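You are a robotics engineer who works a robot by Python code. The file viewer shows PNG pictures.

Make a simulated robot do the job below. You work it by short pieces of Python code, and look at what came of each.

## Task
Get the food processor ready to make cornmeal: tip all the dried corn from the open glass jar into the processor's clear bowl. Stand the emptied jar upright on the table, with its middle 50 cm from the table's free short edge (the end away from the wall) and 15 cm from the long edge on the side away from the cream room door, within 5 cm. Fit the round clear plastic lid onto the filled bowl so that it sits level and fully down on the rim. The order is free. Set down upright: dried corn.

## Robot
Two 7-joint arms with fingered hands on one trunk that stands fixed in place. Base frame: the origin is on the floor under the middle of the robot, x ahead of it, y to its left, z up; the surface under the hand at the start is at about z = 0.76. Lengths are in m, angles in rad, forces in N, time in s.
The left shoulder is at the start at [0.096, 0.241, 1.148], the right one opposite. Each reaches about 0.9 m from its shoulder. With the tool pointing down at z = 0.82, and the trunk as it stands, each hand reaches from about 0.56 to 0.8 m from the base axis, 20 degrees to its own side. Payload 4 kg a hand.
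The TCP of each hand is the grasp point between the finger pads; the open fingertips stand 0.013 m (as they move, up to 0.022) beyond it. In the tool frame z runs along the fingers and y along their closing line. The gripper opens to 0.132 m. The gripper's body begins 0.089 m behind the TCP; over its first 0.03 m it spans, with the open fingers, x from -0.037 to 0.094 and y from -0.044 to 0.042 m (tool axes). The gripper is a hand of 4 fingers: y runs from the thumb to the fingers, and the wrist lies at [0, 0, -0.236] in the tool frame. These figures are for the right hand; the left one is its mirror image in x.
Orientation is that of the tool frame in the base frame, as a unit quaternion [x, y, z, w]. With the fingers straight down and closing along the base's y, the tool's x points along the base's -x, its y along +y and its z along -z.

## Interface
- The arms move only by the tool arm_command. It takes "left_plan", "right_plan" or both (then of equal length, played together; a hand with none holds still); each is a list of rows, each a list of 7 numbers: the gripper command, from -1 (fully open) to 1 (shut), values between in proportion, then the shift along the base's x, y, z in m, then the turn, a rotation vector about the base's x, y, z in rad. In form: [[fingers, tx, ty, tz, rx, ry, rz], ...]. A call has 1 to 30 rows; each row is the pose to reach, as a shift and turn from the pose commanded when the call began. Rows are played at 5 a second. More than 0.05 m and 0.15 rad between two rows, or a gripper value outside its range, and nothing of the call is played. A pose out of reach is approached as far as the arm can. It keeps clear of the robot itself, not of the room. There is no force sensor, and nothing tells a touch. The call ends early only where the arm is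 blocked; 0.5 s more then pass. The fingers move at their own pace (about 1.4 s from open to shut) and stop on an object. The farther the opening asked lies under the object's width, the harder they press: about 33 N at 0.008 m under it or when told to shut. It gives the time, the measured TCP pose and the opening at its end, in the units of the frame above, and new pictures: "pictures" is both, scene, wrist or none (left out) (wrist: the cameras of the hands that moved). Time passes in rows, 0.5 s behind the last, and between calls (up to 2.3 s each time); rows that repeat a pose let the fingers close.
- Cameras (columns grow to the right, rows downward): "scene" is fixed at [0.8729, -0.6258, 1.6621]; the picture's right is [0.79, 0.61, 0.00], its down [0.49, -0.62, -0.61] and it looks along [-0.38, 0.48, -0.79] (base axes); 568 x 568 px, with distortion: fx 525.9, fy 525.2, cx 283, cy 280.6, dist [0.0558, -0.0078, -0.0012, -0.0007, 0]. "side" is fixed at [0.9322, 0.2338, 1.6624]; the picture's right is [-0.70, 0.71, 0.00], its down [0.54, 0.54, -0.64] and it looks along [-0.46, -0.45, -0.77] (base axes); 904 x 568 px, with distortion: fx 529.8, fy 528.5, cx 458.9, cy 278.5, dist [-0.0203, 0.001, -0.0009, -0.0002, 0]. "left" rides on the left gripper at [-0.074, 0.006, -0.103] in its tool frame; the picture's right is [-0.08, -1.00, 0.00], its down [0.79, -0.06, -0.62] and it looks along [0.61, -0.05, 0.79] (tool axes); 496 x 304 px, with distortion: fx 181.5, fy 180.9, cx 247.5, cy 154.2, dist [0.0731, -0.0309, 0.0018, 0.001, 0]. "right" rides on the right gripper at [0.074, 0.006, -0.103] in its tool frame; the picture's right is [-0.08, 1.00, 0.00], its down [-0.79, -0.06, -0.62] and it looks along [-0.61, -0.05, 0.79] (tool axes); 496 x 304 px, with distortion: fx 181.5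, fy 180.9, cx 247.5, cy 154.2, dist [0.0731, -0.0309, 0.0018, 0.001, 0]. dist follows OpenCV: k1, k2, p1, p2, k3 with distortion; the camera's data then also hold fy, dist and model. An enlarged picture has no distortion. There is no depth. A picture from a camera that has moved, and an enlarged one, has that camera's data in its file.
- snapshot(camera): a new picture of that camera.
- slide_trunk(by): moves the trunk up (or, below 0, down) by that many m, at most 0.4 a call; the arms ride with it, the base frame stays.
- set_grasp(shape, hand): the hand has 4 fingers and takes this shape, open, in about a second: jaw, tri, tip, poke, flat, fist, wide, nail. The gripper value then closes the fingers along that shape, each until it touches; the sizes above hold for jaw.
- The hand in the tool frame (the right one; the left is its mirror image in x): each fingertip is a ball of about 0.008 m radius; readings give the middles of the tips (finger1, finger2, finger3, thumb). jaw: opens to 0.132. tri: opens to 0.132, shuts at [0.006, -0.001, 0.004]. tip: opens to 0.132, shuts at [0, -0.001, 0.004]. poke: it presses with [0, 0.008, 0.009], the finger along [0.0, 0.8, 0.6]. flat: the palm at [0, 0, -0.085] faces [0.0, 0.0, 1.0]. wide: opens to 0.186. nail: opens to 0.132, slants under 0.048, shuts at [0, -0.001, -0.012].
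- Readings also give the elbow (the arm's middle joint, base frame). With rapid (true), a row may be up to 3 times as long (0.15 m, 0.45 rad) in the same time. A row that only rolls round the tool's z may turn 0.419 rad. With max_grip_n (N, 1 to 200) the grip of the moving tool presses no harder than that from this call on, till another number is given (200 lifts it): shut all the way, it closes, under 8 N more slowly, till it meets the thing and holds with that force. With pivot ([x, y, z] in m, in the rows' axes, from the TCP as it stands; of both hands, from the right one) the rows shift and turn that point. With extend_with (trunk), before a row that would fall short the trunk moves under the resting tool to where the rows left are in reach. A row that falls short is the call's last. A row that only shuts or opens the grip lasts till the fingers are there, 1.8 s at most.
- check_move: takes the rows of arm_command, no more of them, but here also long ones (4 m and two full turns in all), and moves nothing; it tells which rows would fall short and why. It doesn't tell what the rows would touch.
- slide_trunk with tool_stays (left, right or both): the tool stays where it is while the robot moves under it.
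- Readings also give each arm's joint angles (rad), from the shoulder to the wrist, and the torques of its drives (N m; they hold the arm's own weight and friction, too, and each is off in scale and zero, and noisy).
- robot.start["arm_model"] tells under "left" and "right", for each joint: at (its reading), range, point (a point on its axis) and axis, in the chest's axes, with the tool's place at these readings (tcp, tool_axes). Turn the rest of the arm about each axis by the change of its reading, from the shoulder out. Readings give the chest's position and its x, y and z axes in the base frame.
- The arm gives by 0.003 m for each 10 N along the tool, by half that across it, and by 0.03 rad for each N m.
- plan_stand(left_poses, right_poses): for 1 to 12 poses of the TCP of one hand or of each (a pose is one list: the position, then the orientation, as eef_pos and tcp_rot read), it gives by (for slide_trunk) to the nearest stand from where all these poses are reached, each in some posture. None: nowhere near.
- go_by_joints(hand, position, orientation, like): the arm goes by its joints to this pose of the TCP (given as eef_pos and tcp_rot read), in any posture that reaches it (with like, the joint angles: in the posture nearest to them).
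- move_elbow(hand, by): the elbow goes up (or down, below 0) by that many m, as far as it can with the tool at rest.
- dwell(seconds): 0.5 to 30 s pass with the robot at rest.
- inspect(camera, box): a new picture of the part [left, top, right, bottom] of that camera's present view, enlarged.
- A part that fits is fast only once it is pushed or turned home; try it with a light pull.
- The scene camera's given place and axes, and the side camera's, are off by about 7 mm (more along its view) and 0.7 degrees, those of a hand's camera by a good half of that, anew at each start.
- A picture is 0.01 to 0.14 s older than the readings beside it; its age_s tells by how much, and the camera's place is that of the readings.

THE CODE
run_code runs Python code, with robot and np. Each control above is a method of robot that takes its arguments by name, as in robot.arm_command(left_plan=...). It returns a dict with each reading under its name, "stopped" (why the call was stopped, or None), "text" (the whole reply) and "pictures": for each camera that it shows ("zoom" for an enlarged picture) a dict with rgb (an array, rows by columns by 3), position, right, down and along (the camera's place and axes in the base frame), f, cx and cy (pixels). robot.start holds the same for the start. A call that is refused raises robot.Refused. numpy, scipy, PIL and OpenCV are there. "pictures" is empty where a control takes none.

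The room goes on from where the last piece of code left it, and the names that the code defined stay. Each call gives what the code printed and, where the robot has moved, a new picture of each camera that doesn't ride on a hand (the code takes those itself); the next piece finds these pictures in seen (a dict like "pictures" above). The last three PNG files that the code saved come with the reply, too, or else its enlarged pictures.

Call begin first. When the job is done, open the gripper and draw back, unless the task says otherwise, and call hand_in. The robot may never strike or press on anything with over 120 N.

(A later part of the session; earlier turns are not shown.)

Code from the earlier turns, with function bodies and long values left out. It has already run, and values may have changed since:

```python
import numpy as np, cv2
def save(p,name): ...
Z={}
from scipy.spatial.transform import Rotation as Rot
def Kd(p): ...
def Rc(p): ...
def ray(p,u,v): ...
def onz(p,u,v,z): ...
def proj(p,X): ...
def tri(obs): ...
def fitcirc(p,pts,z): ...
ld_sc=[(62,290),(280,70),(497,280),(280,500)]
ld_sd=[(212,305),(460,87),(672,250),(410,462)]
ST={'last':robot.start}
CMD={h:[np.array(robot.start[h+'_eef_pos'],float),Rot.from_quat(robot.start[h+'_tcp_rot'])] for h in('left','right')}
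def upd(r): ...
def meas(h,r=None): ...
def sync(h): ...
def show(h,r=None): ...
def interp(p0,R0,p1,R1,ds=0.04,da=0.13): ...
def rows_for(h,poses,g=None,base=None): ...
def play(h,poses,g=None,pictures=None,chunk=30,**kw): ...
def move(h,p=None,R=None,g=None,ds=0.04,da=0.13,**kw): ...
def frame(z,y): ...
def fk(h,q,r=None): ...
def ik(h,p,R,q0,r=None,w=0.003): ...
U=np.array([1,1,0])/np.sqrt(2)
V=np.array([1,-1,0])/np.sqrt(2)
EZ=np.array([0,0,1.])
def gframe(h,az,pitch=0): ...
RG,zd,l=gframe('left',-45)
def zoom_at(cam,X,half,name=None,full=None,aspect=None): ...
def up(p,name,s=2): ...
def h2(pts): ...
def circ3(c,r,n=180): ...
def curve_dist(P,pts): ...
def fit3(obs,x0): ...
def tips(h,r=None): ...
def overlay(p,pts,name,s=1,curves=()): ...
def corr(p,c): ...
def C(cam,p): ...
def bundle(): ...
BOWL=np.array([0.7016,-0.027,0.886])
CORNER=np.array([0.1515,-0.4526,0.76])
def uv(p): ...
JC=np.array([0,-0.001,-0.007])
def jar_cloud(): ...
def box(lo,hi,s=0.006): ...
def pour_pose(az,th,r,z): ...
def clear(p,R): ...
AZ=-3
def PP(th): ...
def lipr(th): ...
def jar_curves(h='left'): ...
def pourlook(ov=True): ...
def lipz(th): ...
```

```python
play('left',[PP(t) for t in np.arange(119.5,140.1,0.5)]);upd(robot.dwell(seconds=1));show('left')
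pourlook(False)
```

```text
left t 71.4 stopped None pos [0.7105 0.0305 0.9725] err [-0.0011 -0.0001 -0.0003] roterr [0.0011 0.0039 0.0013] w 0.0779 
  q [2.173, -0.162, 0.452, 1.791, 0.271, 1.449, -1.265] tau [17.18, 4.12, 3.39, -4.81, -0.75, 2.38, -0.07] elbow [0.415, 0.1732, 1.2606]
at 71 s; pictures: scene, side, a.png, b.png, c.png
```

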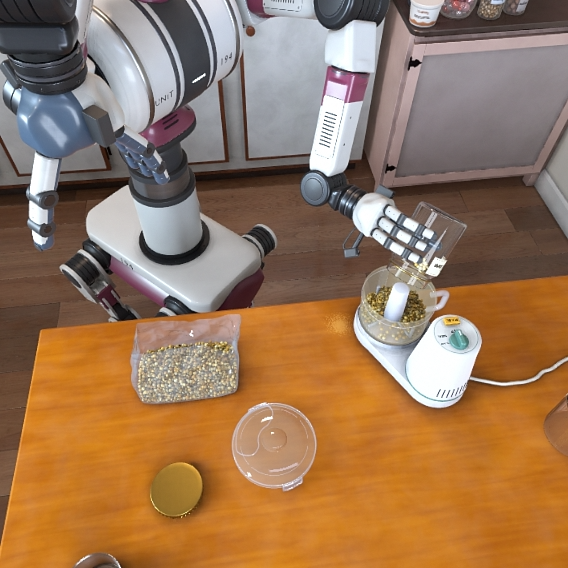

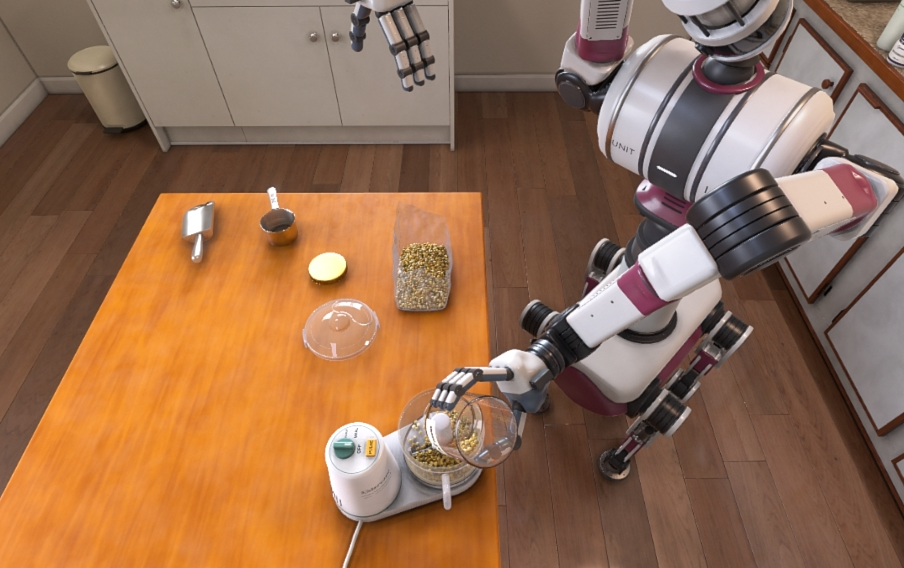

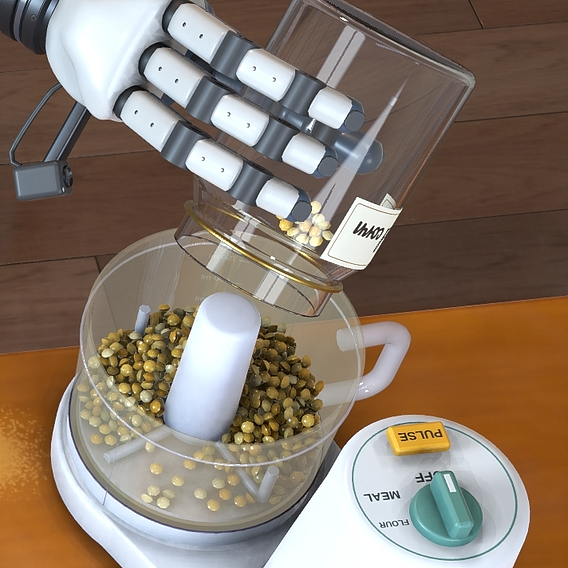

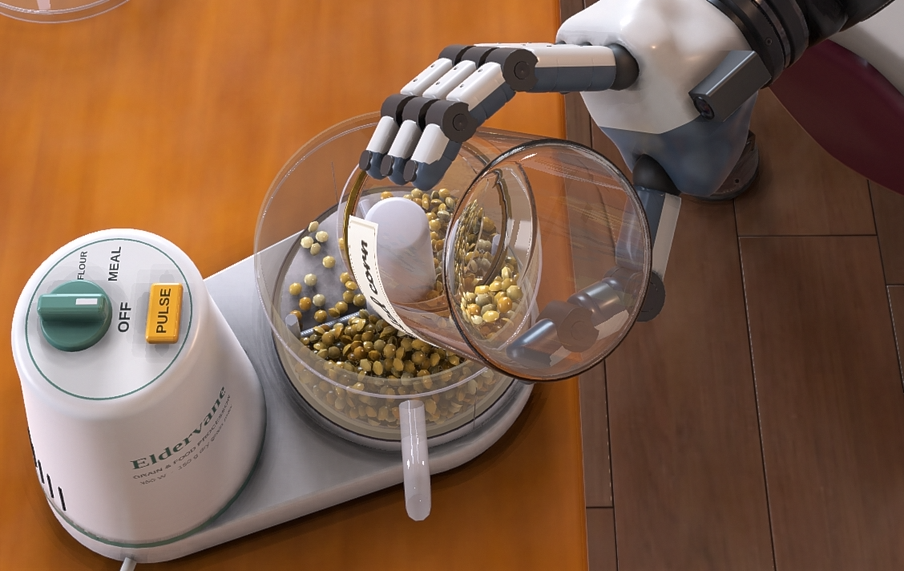

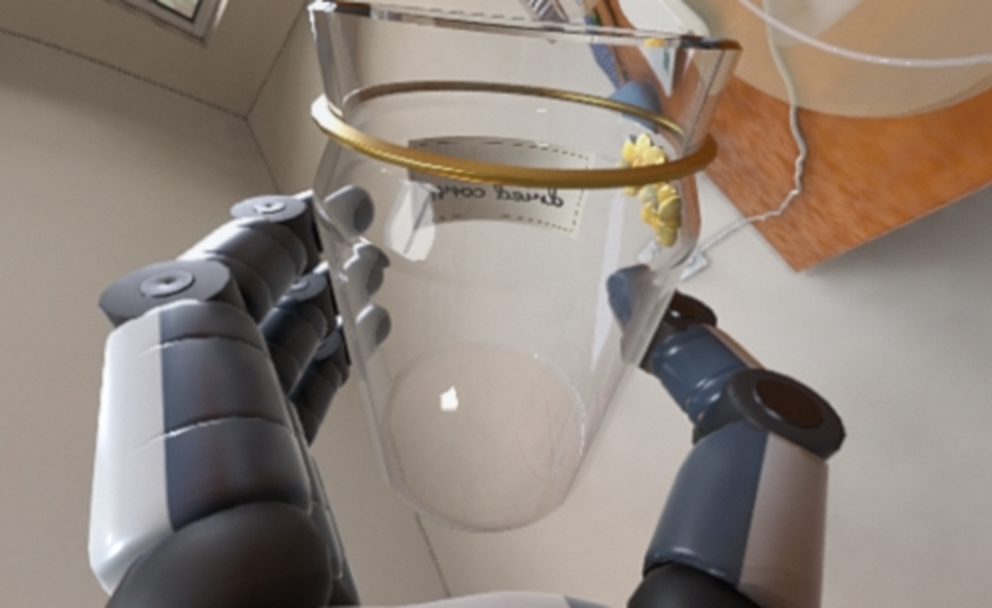

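```python
play('left',[PP(t) for t in np.arange(141,163.1,1)]);upd(robot.dwell(seconds=1.5));show('left')
pourlook(False)
```

```text
left t 78.0 stopped None pos [ 0.7099 -0.0016  0.9728] err [-0.      0.0002  0.    ] roterr [-0.0029  0.0007 -0.0006] w 0.0779 
  q [2.126, -0.183, 0.524, 1.724, 0.293, 1.456, -1.742] tau [17.3, 4.35, 3.94, -4.76, -0.91, 2.26, -0.07] elbow [0.4194, 0.1638, 1.2459]
at 78 s; pictures: scene, side, a.png, b.png, c.png
```

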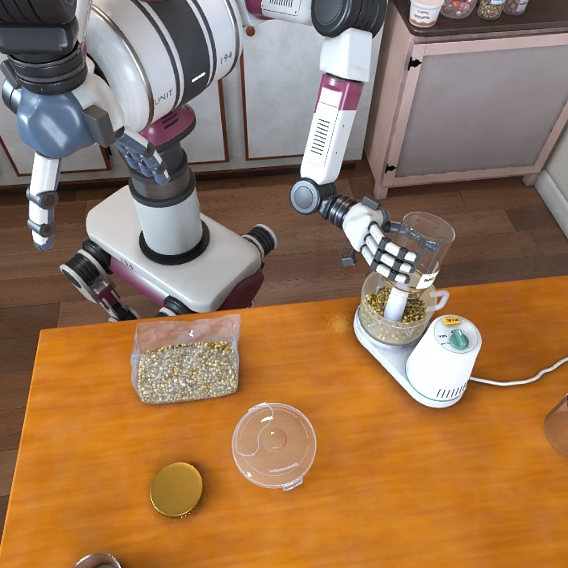

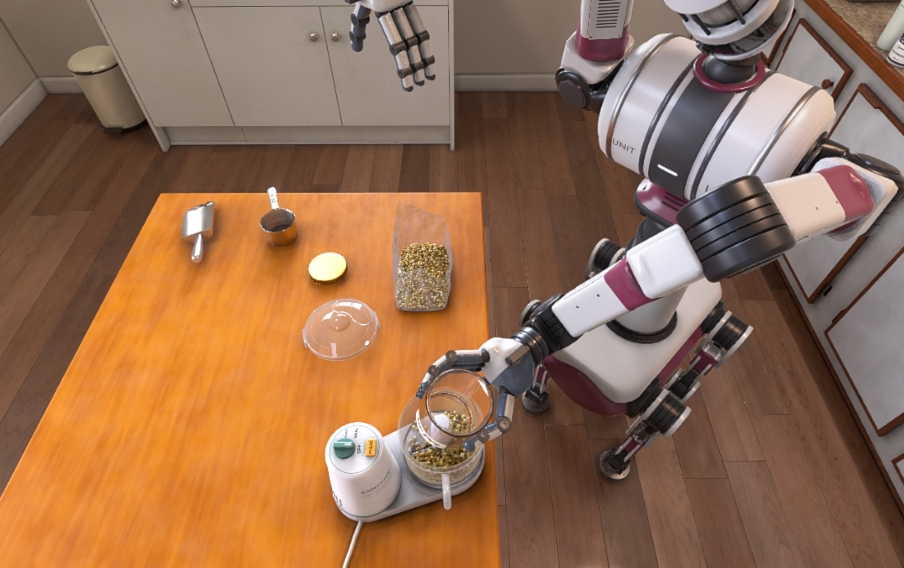

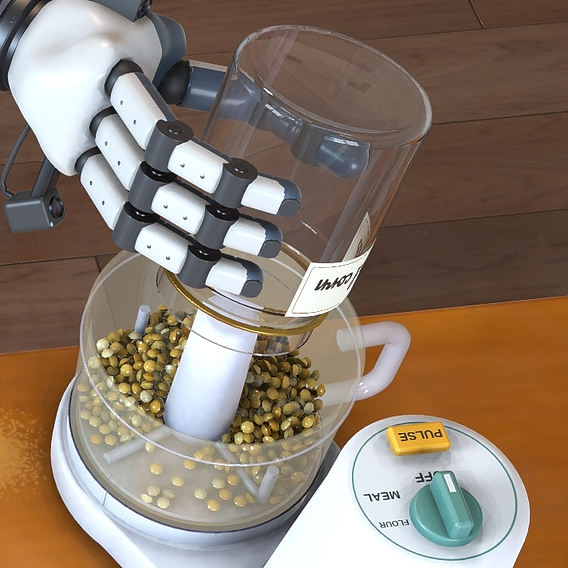

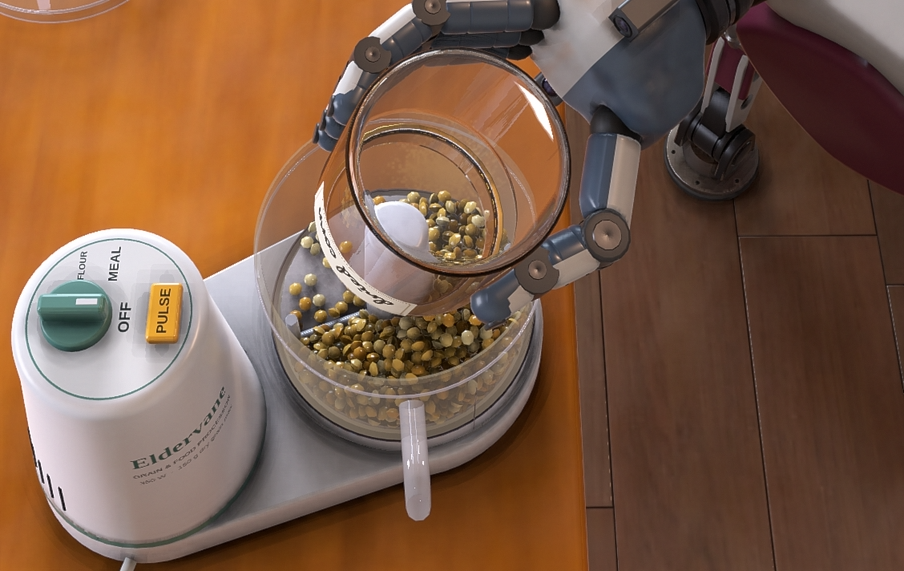

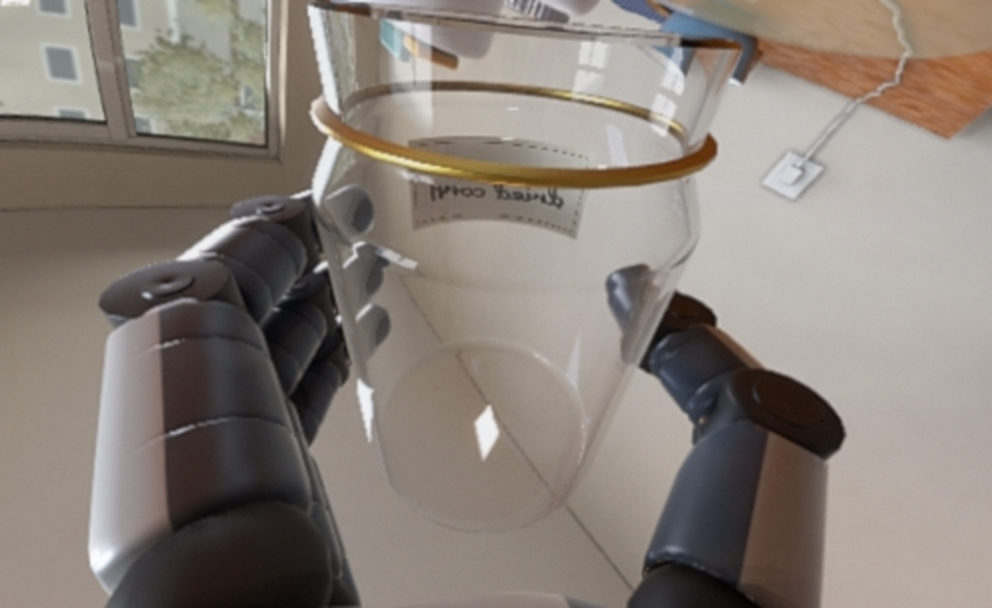

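```python
move('left',CMD['left'][0]+EZ*0.09,ds=0.015)
p0,_=CMD['left'];R0,zd,l=gframe('left',AZ);p1=np.array([0.69,0.02,1.08])
play('left',[(p0+(p1-p0)*i/24,Rot.from_rotvec(zd*np.radians(163*(1-i/24)))*R0) for i in range(1,25)]);show('left')
TGT=CORNER+U*0.5+V*0.15;print(TGT)
pt=TGT-RG.apply(JC);pt[2]=1.06
move('left',pt,RG,ds=0.025,da=0.08);show('left')
pt[2]=0.87
move('left',pt,ds=0.025);show('left')
f=robot.snapshot(camera='left')['pictures']['left'];up(f,'c.png')
z=zoom_at('scene',TGT+EZ*0.1,75);overlay(C('scene',z),[],'a.png',1,jar_curves())
z=zoom_at('side',TGT+EZ*0.1,70);overlay(C('side',z),[],'b.png',1,jar_curves())
```

```text
left t 84.8 stopped None pos [0.6908 0.0214 1.0789] err [ 0.0008  0.0014 -0.0011] roterr [0.     0.     0.0043] w 0.0784 
  q [1.67, 0.398, 1.45, 1.95, -0.127, 1.515, 0.113] tau [16.68, 0.37, 9.65, 1.02, -2.22, 0.25, -0.19] elbow [0.4239, 0.3443, 1.1187]
[ 0.6111 -0.2051  0.76  ]
left t 87.3 stopped None pos [ 0.6148 -0.2063  1.0601] err [-0.002   0.0031  0.0001] roterr [-0.0011 -0.0026  0.005 ] w 0.0784 
  q [1.667, 0.18, 1.396, 1.796, -0.269, 0.862, 0.222] tau [17.07, -0.2, 10.64, 1.72, -1.57, 0.5, -0.13] elbow [0.4368, 0.2725, 1.1157]
left t 89.4 stopped None pos [ 0.6136 -0.2094  0.8724] err [-0.0032 -0.      0.0024] roterr [-0.0029 -0.0034  0.0005] w 0.0784 
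  q [1.283, 0.11, 1.304, 1.473, -0.815, 0.78, 0.485] tau [16.01, -5.01, 9.05, 4.77, -1.21, 1.35, -0.17] elbow [0.4003, 0.2491, 0.984]
at 89 s; pictures: scene, side, c.png, a.png, b.png
```

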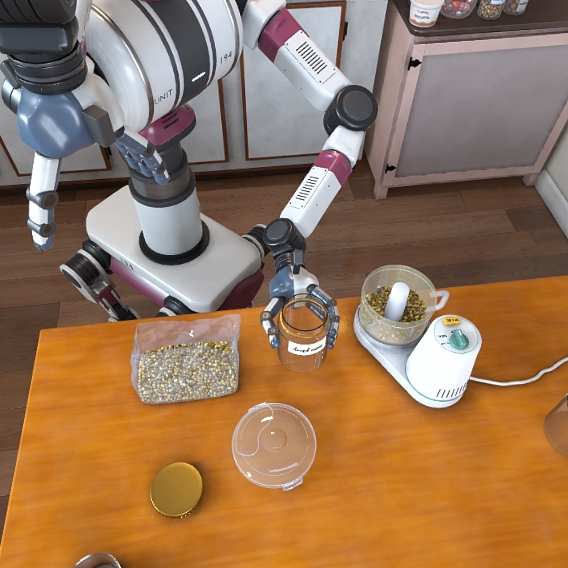

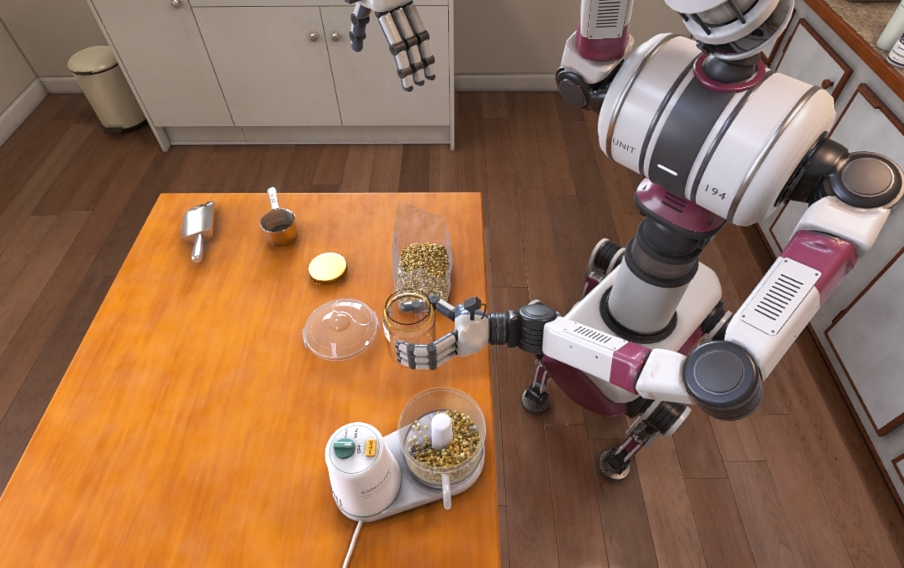

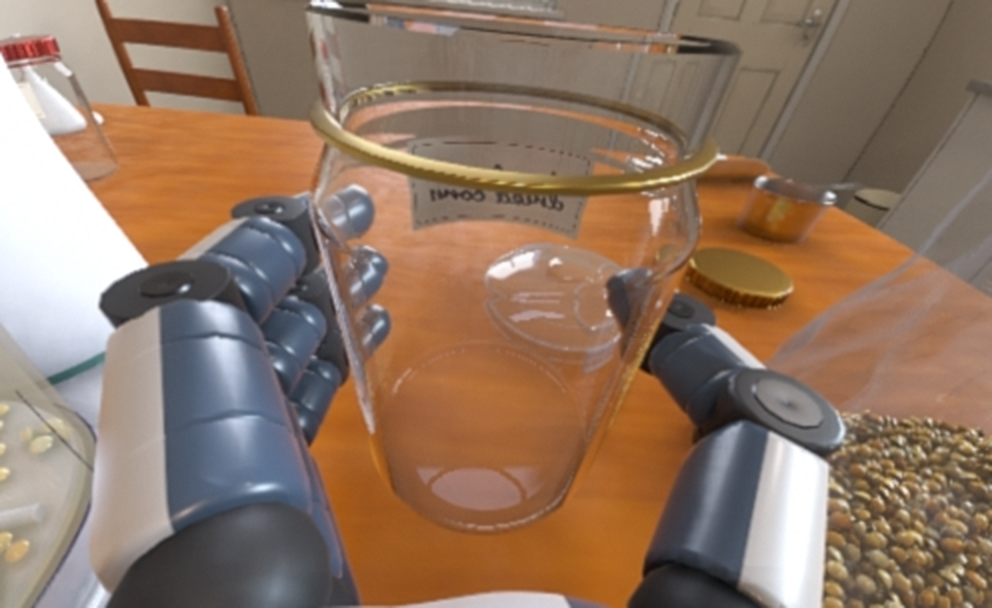

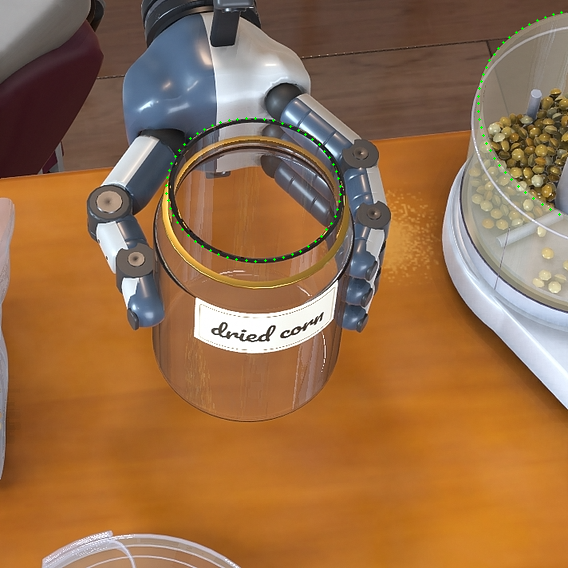

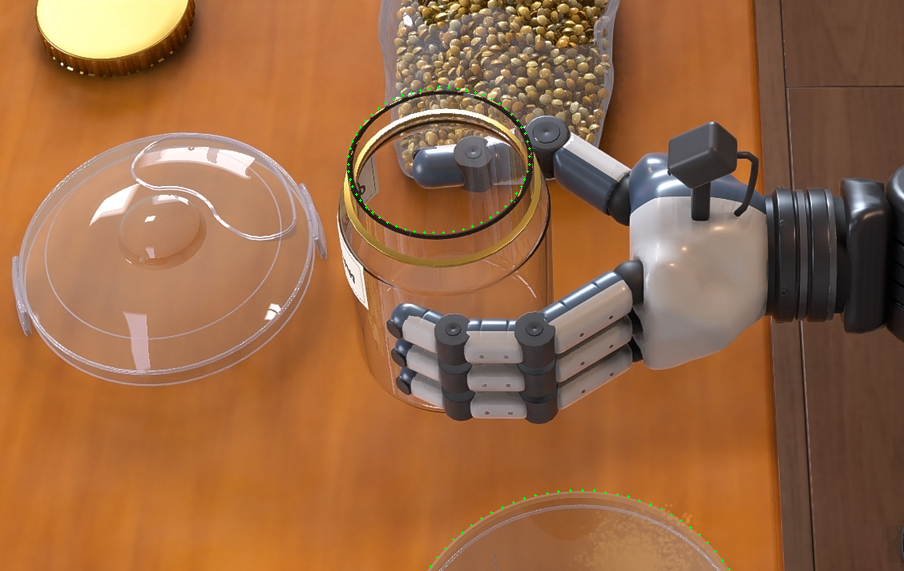

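```python
pt[2]=0.83;move('left',pt,ds=0.01)
pt[2]=0.821;move('left',pt,ds=0.002);show('left')
upd(robot.dwell(seconds=0.5));show('left')
P=tuple(CMD['left'])
for g in(-0.3,-0.45,-0.9): play('left',[P]*2,g=g)
show('left')
f=robot.snapshot(camera='left')['pictures']['left'];up(f,'a.png')
```

```text
left t 92.2 stopped None pos [ 0.6174 -0.2094  0.8214] err [ 0.0006 -0.      0.0004] roterr [-0.0005 -0.0013  0.0018] w 0.0784 
  q [1.196, 0.068, 1.288, 1.319, -0.977, 0.754, 0.618] tau [12.12, -2.44, 4.77, 3.72, -0.12, -0.14, -0.13] elbow [0.3835, 0.2333, 0.9585]
left t 92.7 stopped None pos [ 0.6174 -0.2094  0.8214] err [ 0.0006 -0.      0.0004] roterr [-0.0005 -0.0013  0.0018] w 0.0784 
  q [1.196, 0.07, 1.288, 1.319, -0.976, 0.754, 0.616] tau [12.03, -2.4, 4.84, 3.68, 0.03, -0.02, -0.18] elbow [0.3835, 0.2333, 0.9585]
left t 96.0 stopped None pos [ 0.6161 -0.2098  0.8197] err [-0.0007 -0.0004 -0.0013] roterr [-0.0005 -0.0013  0.0018] w 0.1262 
  q [1.192, 0.07, 1.285, 1.319, -0.981, 0.756, 0.62] tau [14.12, -4.68, 7.1, 4.18, -0.68, 0.95, -0.13] elbow [0.384, 0.2347, 0.9565]
at 96 s; pictures: scene, side, a.png
```

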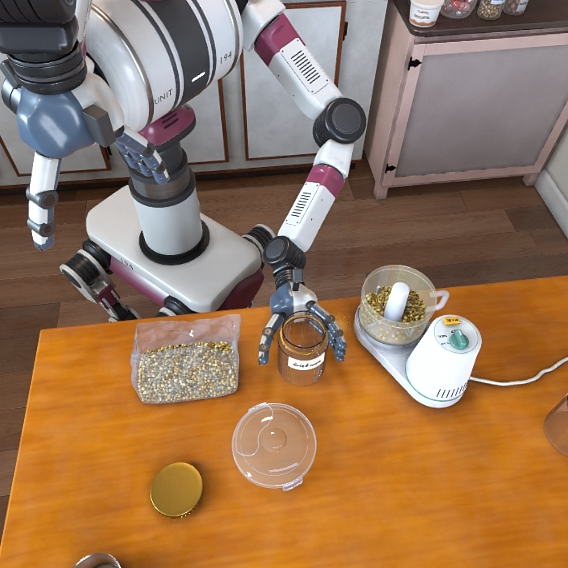

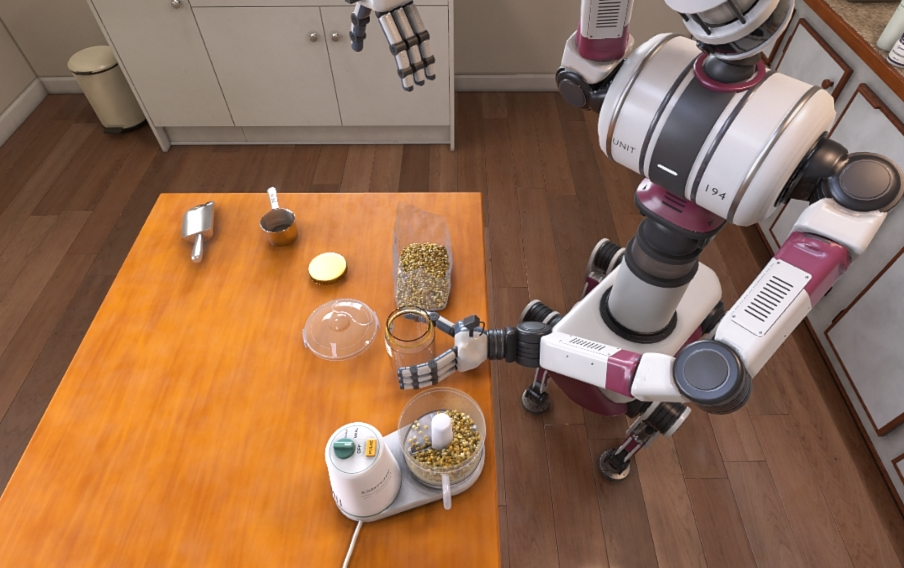

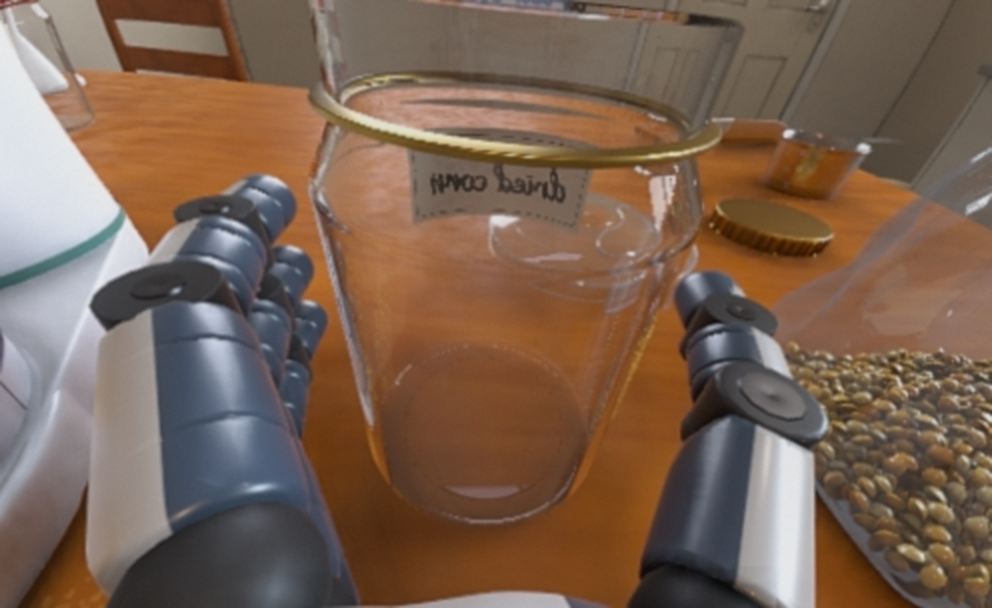

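```python
move('left',CMD['left'][0]-V*0.13+EZ*0.004,ds=0.015);show('left')
LID=np.array([0.668,-0.36,0.785])
Z['lidL1']=zoom_at('left',LID,28);up(Z['lidL1'],'a.png')
Z['sc_lid2']=robot.inspect(camera='scene',box=[225,395,325,495])['pictures']['zoom'];save(Z['sc_lid2'],'b.png')
Z['sd_lid2']=robot.inspect(camera='side',box=[270,280,430,380])['pictures']['zoom'];save(Z['sd_lid2'],'c.png')
print(fit3([(C('scene',Z['sc_lid']),ld_sc),(C('side',Z['sd_lid']),ld_sd)],[0.668,-0.36,0.78,0.073]))
print('knob',tri([(C('scene',Z['sc_lid']),278,253),(C('side',Z['sd_lid']),431,232)]))
```

```text
left t 98.2 stopped None pos [ 0.5258 -0.116   0.8253] err [0.0009 0.0014 0.0003] roterr [ 0.0028 -0.0042 -0.    ] w 0.1262 
  q [1.162, 0.374, 1.204, 1.799, -0.998, 0.939, 0.461] tau [11.97, -1.27, 6.88, 5.93, -0.99, 0.88, -0.11] elbow [0.3623, 0.3408, 0.958]
(array([ 0.6656, -0.3597,  0.777 ,  0.0728]), np.float64(1.971073389864487))
knob (array([ 0.6657, -0.3602,  0.7962]), [0.0003109446421906957, 0.0003109446421907151])
at 98 s; pictures: scene, side, a.png, b.png, c.png
```

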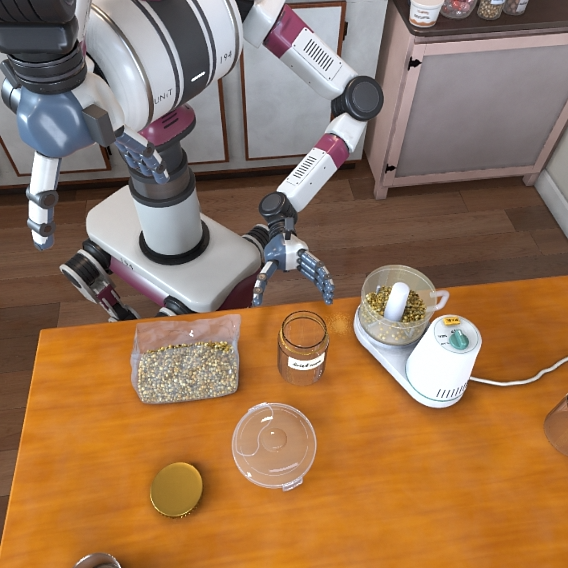

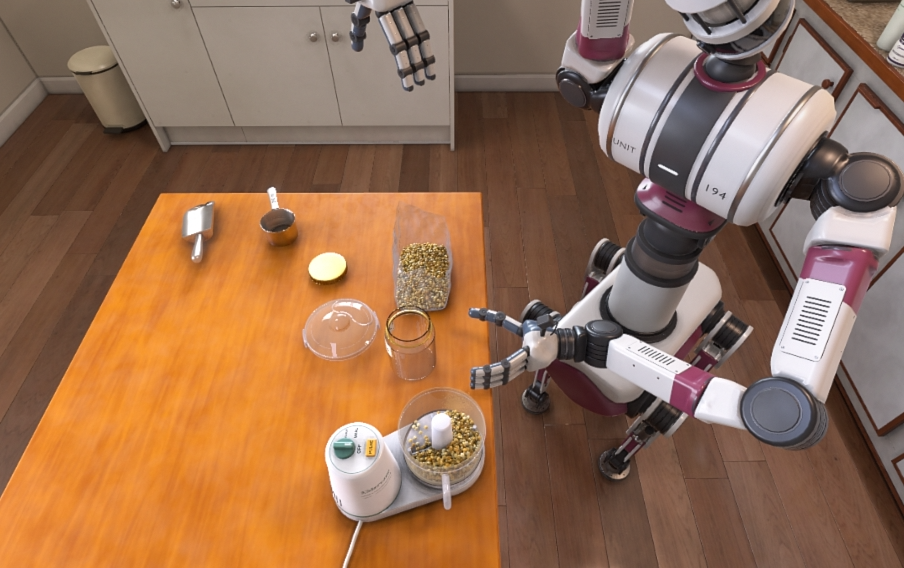

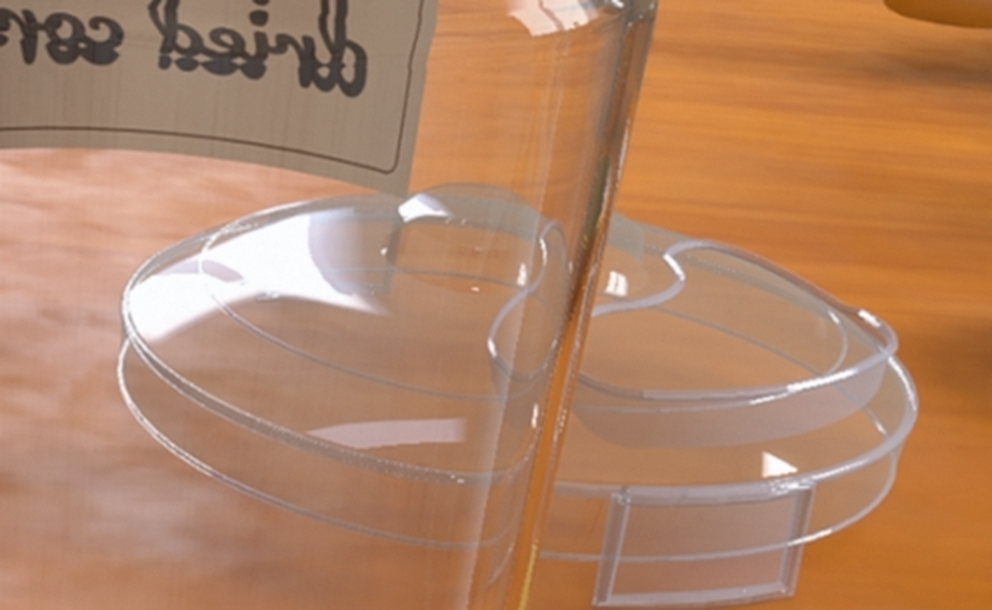

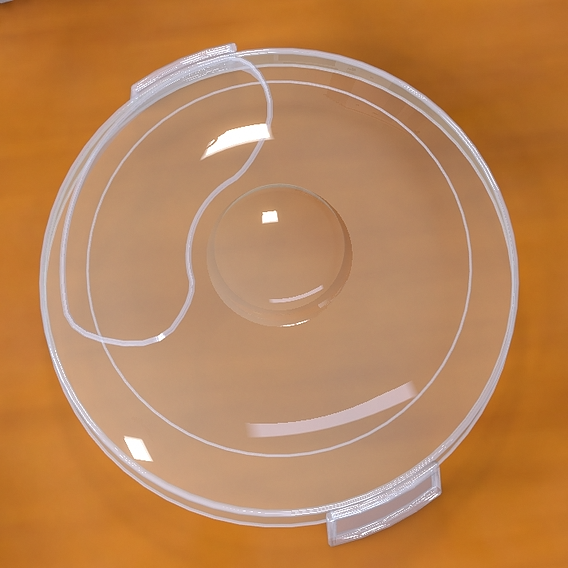

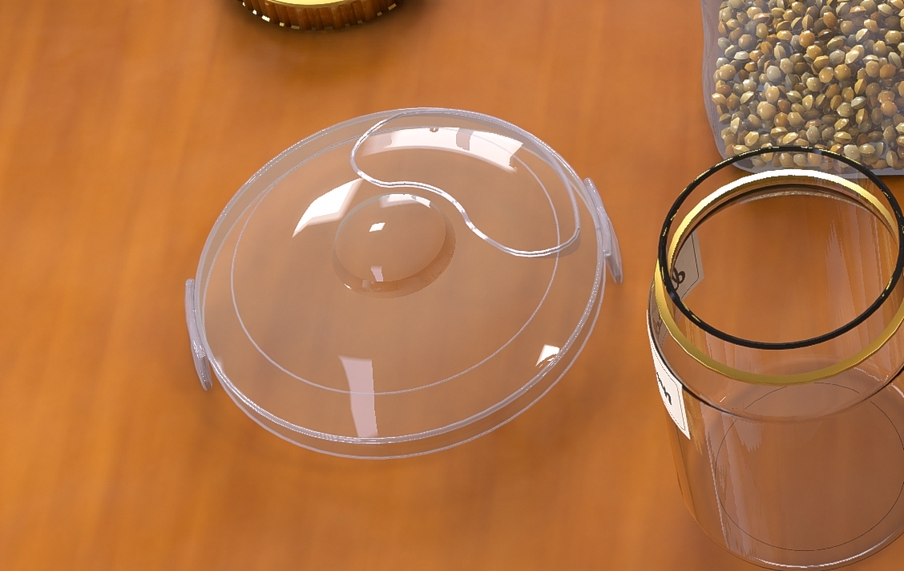

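```python
l1=C('left',Z['lidL1']);s2=C('scene',Z['sc_lid2']);d2=C('side',Z['sd_lid2'])
top=[(l1,h2([(126,305),(200,385),(400,466),(700,488),(880,450),(915,405),(200,232),(300,203)])),(s2,[(280,50),(515,280),(280,513),(43,280),(440,110),(110,440)]),(d2,[(198,290),(420,108),(380,440),(603,270),(520,400),(260,175)])]
bot=[(l1,h2([(120,375),(200,465),(400,538),(680,559),(850,524),(892,480)])),(s2,[(270,526),(190,510)]),(d2,[(380,458),(500,430),(590,330),(290,440)])]
print('top',fit3(top,[0.666,-0.36,0.78,0.073]));print('bot',fit3(bot,[0.666,-0.36,0.77,0.073]))
for nm,a in dict(tabN1_top=[(l1,*h2([(612,488)])[0]),(d2,588,180)],tabN2_top=[(l1,*h2([(812,482)])[0]),(s2,133,92)],tabN_top_b=[(l1,*h2([(612,488)])[0]),(s2,233,48)]).items(): print(nm,tri(a))
print('tab feet',onz(l1,*h2([(596,604)])[0],0.76),onz(l1,*h2([(795,597)])[0],0.76),onz(s2,331,545,0.76),onz(s2,439,494,0.76))
b=BOWL.copy();b[2]=0
move('left',CMD['left'][0]-V*0.03+EZ*0.12,ds=0.03)
move('left',b-V*0.2+U*0.06+EZ*0.97,ds=0.04);show('left')
RD=frame([0,0,-1],[0,1,0])
print(robot.check_move(right_plan=rows_for('right',interp(*CMD['right'],np.array([0.62,-0.38,1.08]),RD)))['text'])
move('right',[0.62,-0.38,1.08],RD);show('right')
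f=robot.snapshot(camera='right')['pictures']['right'];up(f,'a.png');Z['rf1']=f;Z['rf1_tips']=tips('right')
Z['lidR1']=zoom_at('right',[0.6656,-0.36,0.78],55);up(Z['lidR1'],'b.png')
```

```text
top (array([ 0.6661, -0.3589,  0.7795,  0.0716]), np.float64(2.8068316326290694))
bot (array([ 0.6665, -0.3593,  0.7673,  0.0717]), np.float64(1.420981022808745))
tabN1_top (array([ 0.6069, -0.3241,  0.7859]), [0.013369808793678556, 0.013369808793678743])
tabN2_top (array([ 0.5948, -0.3428,  0.7797]), [0.0002958015698898926, 0.00029580156988988994])
tabN_top_b (array([ 0.6112, -0.3118,  0.7801]), [0.000477170729909379, 0.0004771707299094175])
tab feet [ 0.6112 -0.3145  0.76  ] [ 0.5926 -0.3453  0.76  ] [ 0.7242 -0.4094  0.76  ] [ 0.7407 -0.3785  0.76  ]
left t 101.6 stopped None pos [0.6038 0.1554 0.9688] err [ 0.0012 -0.0014 -0.0012] roterr [0.     0.     0.0023] w 0.1263 
  q [1.412, 1.173, 1.391, 2.058, -1.461, 0.4, 1.133] tau [10.65, 4.74, 8.03, 3.7, -0.14, 1.55, -0.16] elbow [0.2426, 0.5459, 1.0895]
every row is in reach
right fingertips at the last pose, as now bent (base frame): [[0.597, -0.306, 1.075], [0.62, -0.306, 1.075], [0.643, -0.306, 1.075], [0.62, -0.455, 1.076]]
right t 103.5 stopped None pos [ 0.619  -0.3784  1.0804] err [-0.001   0.0016  0.0004] roterr [ 0.     0.002 -0.002] w 0.132 
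  q [2.503, -0.182, -0.761, 1.274, 0.651, -1.344, -2.227] tau [16.02, -1.61, -3.28, -5.37, 0.05, 0.05, -0.06] elbow [0.3592, -0.1977, 1.3599]
at 104 s; pictures: scene, side, a.png, b.png
```

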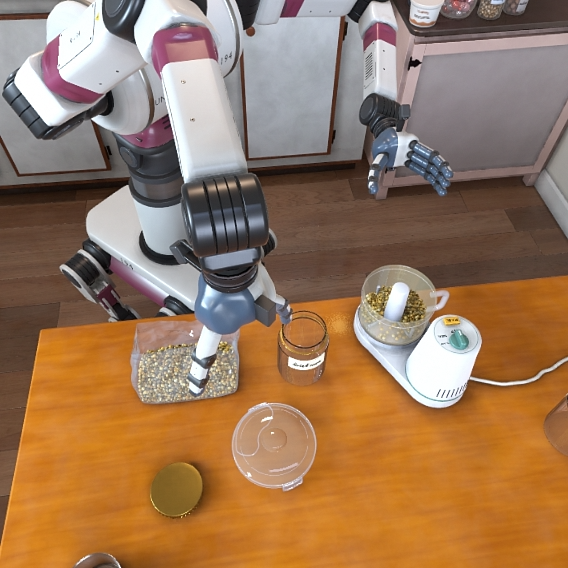

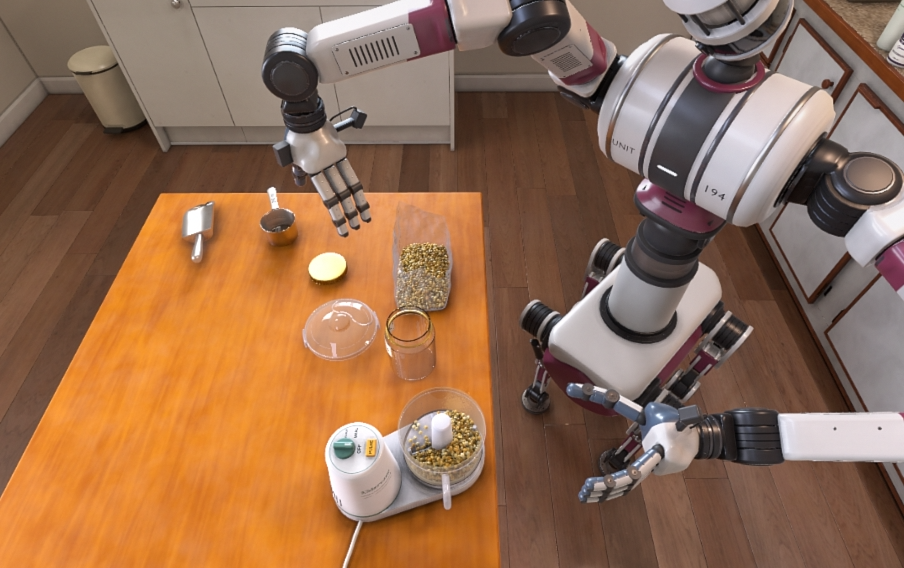

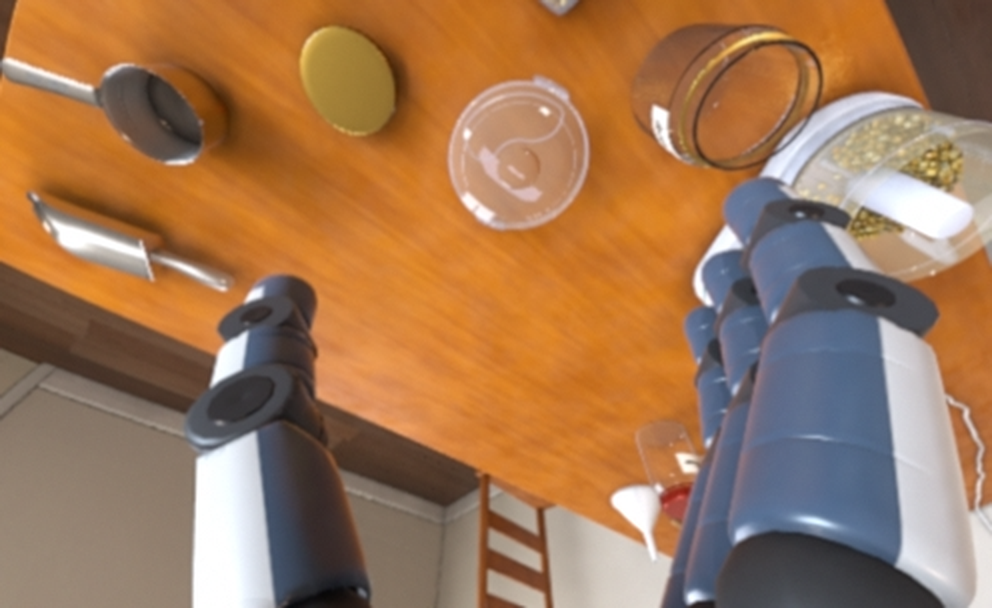

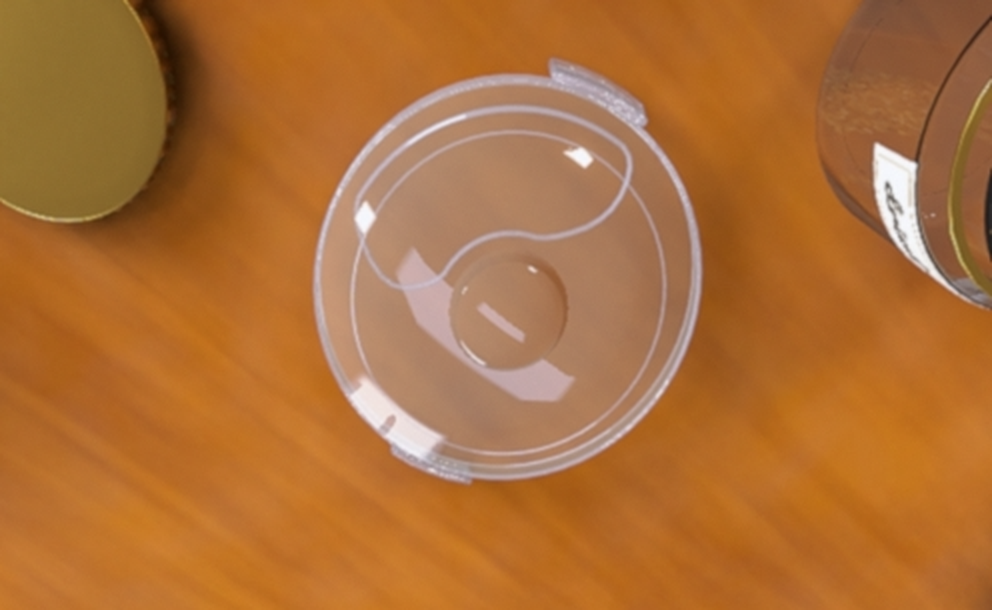

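```python
sb=C('scene',Z['sc_bag']);db=C('side',Z['sd_bag'])
for z in(0.76,0.85,0.9,0.94): print(z,onz(sb,458,228,z),onz(db,315,345,z),'|',onz(sb,470,130,z),onz(db,545,345,z))
print('base corner',onz(sb,458,420,0.762),onz(db,315,525,0.762))
LID=np.array([0.6662,-0.359,0.7735])
def dframe(azy): a=np.radians(azy);return frame([0,0,-1],[np.cos(a),np.sin(a),0])
q=np.array(ST['last']['right_joint angles'])
for p,az in((LID+EZ*.2,60),(LID,60),(LID+EZ*.22,60),(BOWL+EZ*.1,100),(BOWL-EZ*0.008,100)):
    q,e=ik('right',p,dframe(az),q);print(p,np.round(q,2),round(e,4),fk('right',q)[2][3])
r=upd(robot.set_grasp(shape='wide',hand='right'));show('right');print(r['right_fingertips'])
P=tuple(CMD['right'])
for g in(-0.8,-0.55):
    r=play('right',[P]*2,g=g);print(g,r['right_gripper_width'],r['right_fingertips'])
zoom_at('side',CMD['right'][0]+EZ*0.05,80,'a.png');zoom_at('scene',CMD['right'][0]+EZ*0.05,110,'b.png')
up(robot.snapshot(camera='right')['pictures']['right'],'c.png')
```

```text
0.76 [ 0.4742 -0.2361  0.76  ] [ 0.4701 -0.4069  0.76  ] | [ 0.4391 -0.1848  0.76  ] [ 0.3864 -0.3228  0.76  ]
0.85 [ 0.514  -0.2752  0.85  ] [ 0.5162 -0.3434  0.85  ] | [ 0.4824 -0.229   0.85  ] [ 0.4408 -0.2676  0.85  ]
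0.9 [ 0.5361 -0.2969  0.9   ] [ 0.5418 -0.3081  0.9   ] | [ 0.5064 -0.2535  0.9   ] [ 0.471  -0.2369  0.9   ]
0.94 [ 0.5538 -0.3142  0.94  ] [ 0.5623 -0.2798  0.94  ] | [ 0.5257 -0.2732  0.94  ] [ 0.4952 -0.2124  0.94  ]
base corner [ 0.5462 -0.3205  0.762 ] [ 0.547  -0.3191  0.762 ]
[ 0.6662 -0.359   0.9735] [ 2.25 -0.19 -0.78  1.15  0.81 -1.24 -1.68] 0.0 [ 0.405  -0.1964  1.2919]
[ 0.6662 -0.359   0.7735] [ 1.91 -0.13 -0.69  1.07  0.91 -0.95 -1.7 ] 0.0 [ 0.4374 -0.2158  1.1787]
[ 0.6662 -0.359   0.9935] [ 2.27 -0.19 -0.8   1.14  0.8  -1.28 -1.67] 0.0 [ 0.4015 -0.1963  1.2992]
[ 0.7016 -0.027   0.986 ] [ 2.18 -0.4  -0.16  0.62  0.32 -1.38 -1.51] 0.0001 [ 0.3961 -0.1109  1.2544]
[ 0.7016 -0.027   0.878 ] [ 2.03 -0.4  -0.14  0.67  0.26 -1.18 -1.49] 0.0 [ 0.4086 -0.1101  1.2069]
right t 104.4 stopped None pos [ 0.6192 -0.3793  1.0799] err [-0.0008  0.0007 -0.0001] roterr [ 0.     0.    -0.002] w 0.1848 
  q [2.503, -0.18, -0.761, 1.276, 0.653, -1.34, -2.231] tau [15.98, -1.92, -3.59, -5.48, -0.05, 0.0, -0.01] elbow [0.3592, -0.1977, 1.3599]
[[0.0237, 0.1031, -0.012], [-0.0001, 0.1024, -0.0119], [-0.0226, 0.1029, -0.0135], [0.0, -0.1012, -0.0154]]
-0.8 0.1672 [[0.023, 0.092, -0.0058], [-0.0003, 0.0933, -0.006], [-0.0225, 0.0923, -0.0065], [-0.0003, -0.0931, -0.0082]]
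-0.55 0.143 [[0.0228, 0.0804, 0.0026], [0.0001, 0.0809, 0.0023], [-0.0231, 0.0804, 0.0027], [-0.0006, -0.0817, -0.0002]]
at 108 s; pictures: scene, side, a.png, b.png, c.png
```

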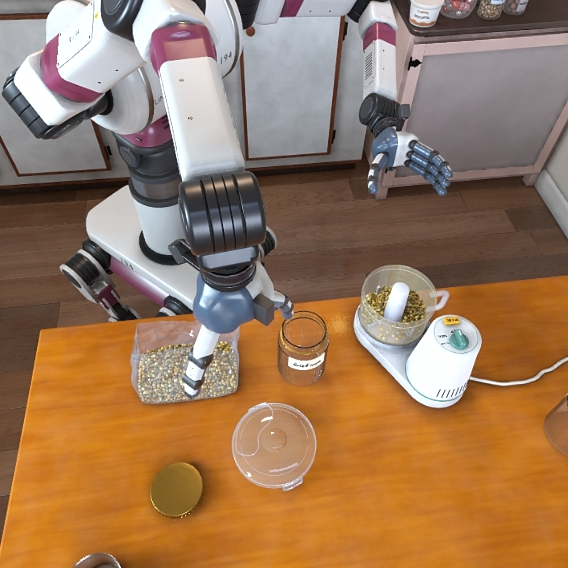

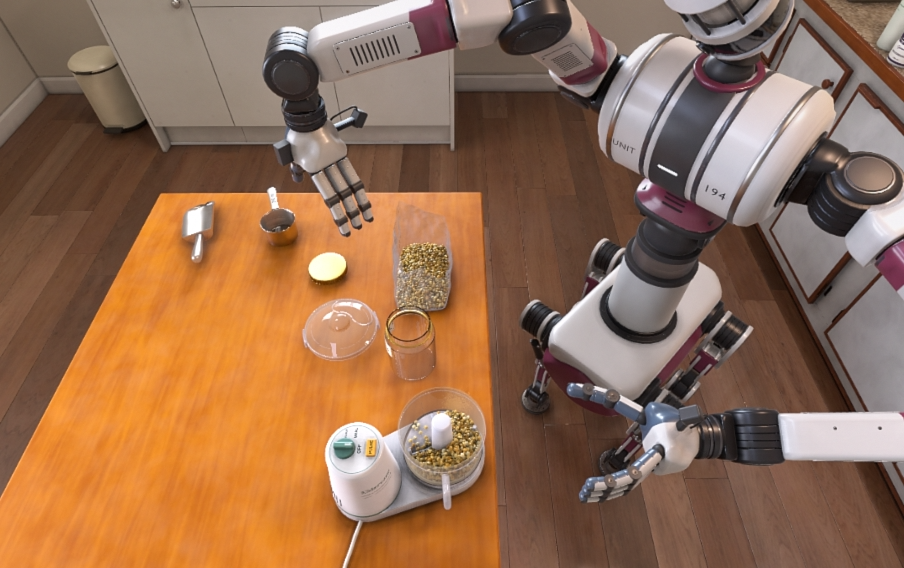

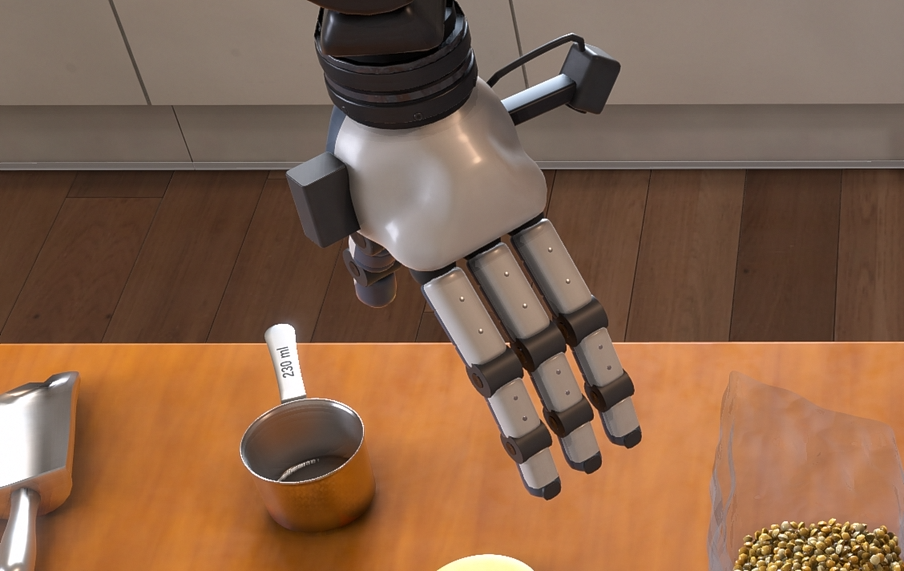

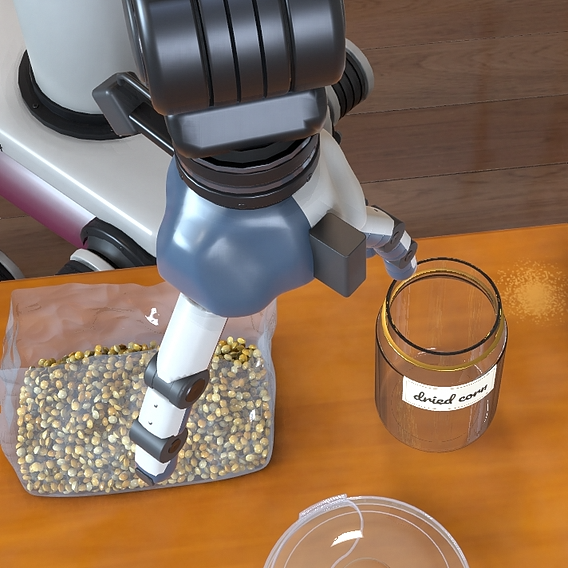

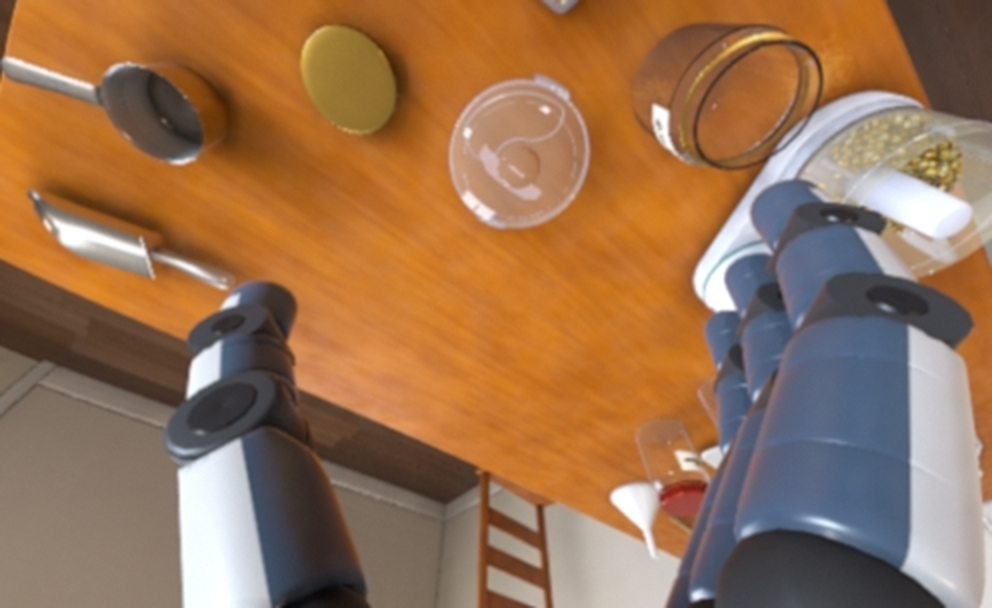

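```python
RL=dframe(63)
move('right',[LID[0],LID[1],1.0],RL,g=-0.85,ds=0.03,da=0.1)
Z['lidR2']=zoom_at('right',LID+EZ*0.006,70);
move('right',[LID[0],LID[1],0.84],ds=0.02);show('right')
f=robot.snapshot(camera='right')['pictures']['right'];Z['rf3']=f;Z['rf3_tips']=tips('right')
lidc=[circ3([0.6662,-0.359,0.7795],0.072),circ3([0.6662,-0.359,0.7673],0.072)]
overlay(f,tips('right'),'a.png',2,lidc)
z=zoom_at('side',LID+EZ*0.05,65);overlay(C('side',z),tips('right'),'b.png',1,lidc[:1])
overlay(Z['lidR2'],[],'c.png',2,lidc[:1])
```

```text
right t 111.5 stopped None pos [ 0.6657 -0.3597  0.8403] err [-0.0005 -0.0007  0.0003] roterr [0.0048 0.003  0.005 ] w 0.1721 
  q [2.047, -0.164, -0.717, 1.159, 0.89, -1.031, -1.772] tau [18.26, -0.52, -3.69, -4.06, -0.04, 0.07, -0.03] elbow [0.4322, -0.2044, 1.224]
at 112 s; pictures: scene, side, a.png, b.png, c.png
```

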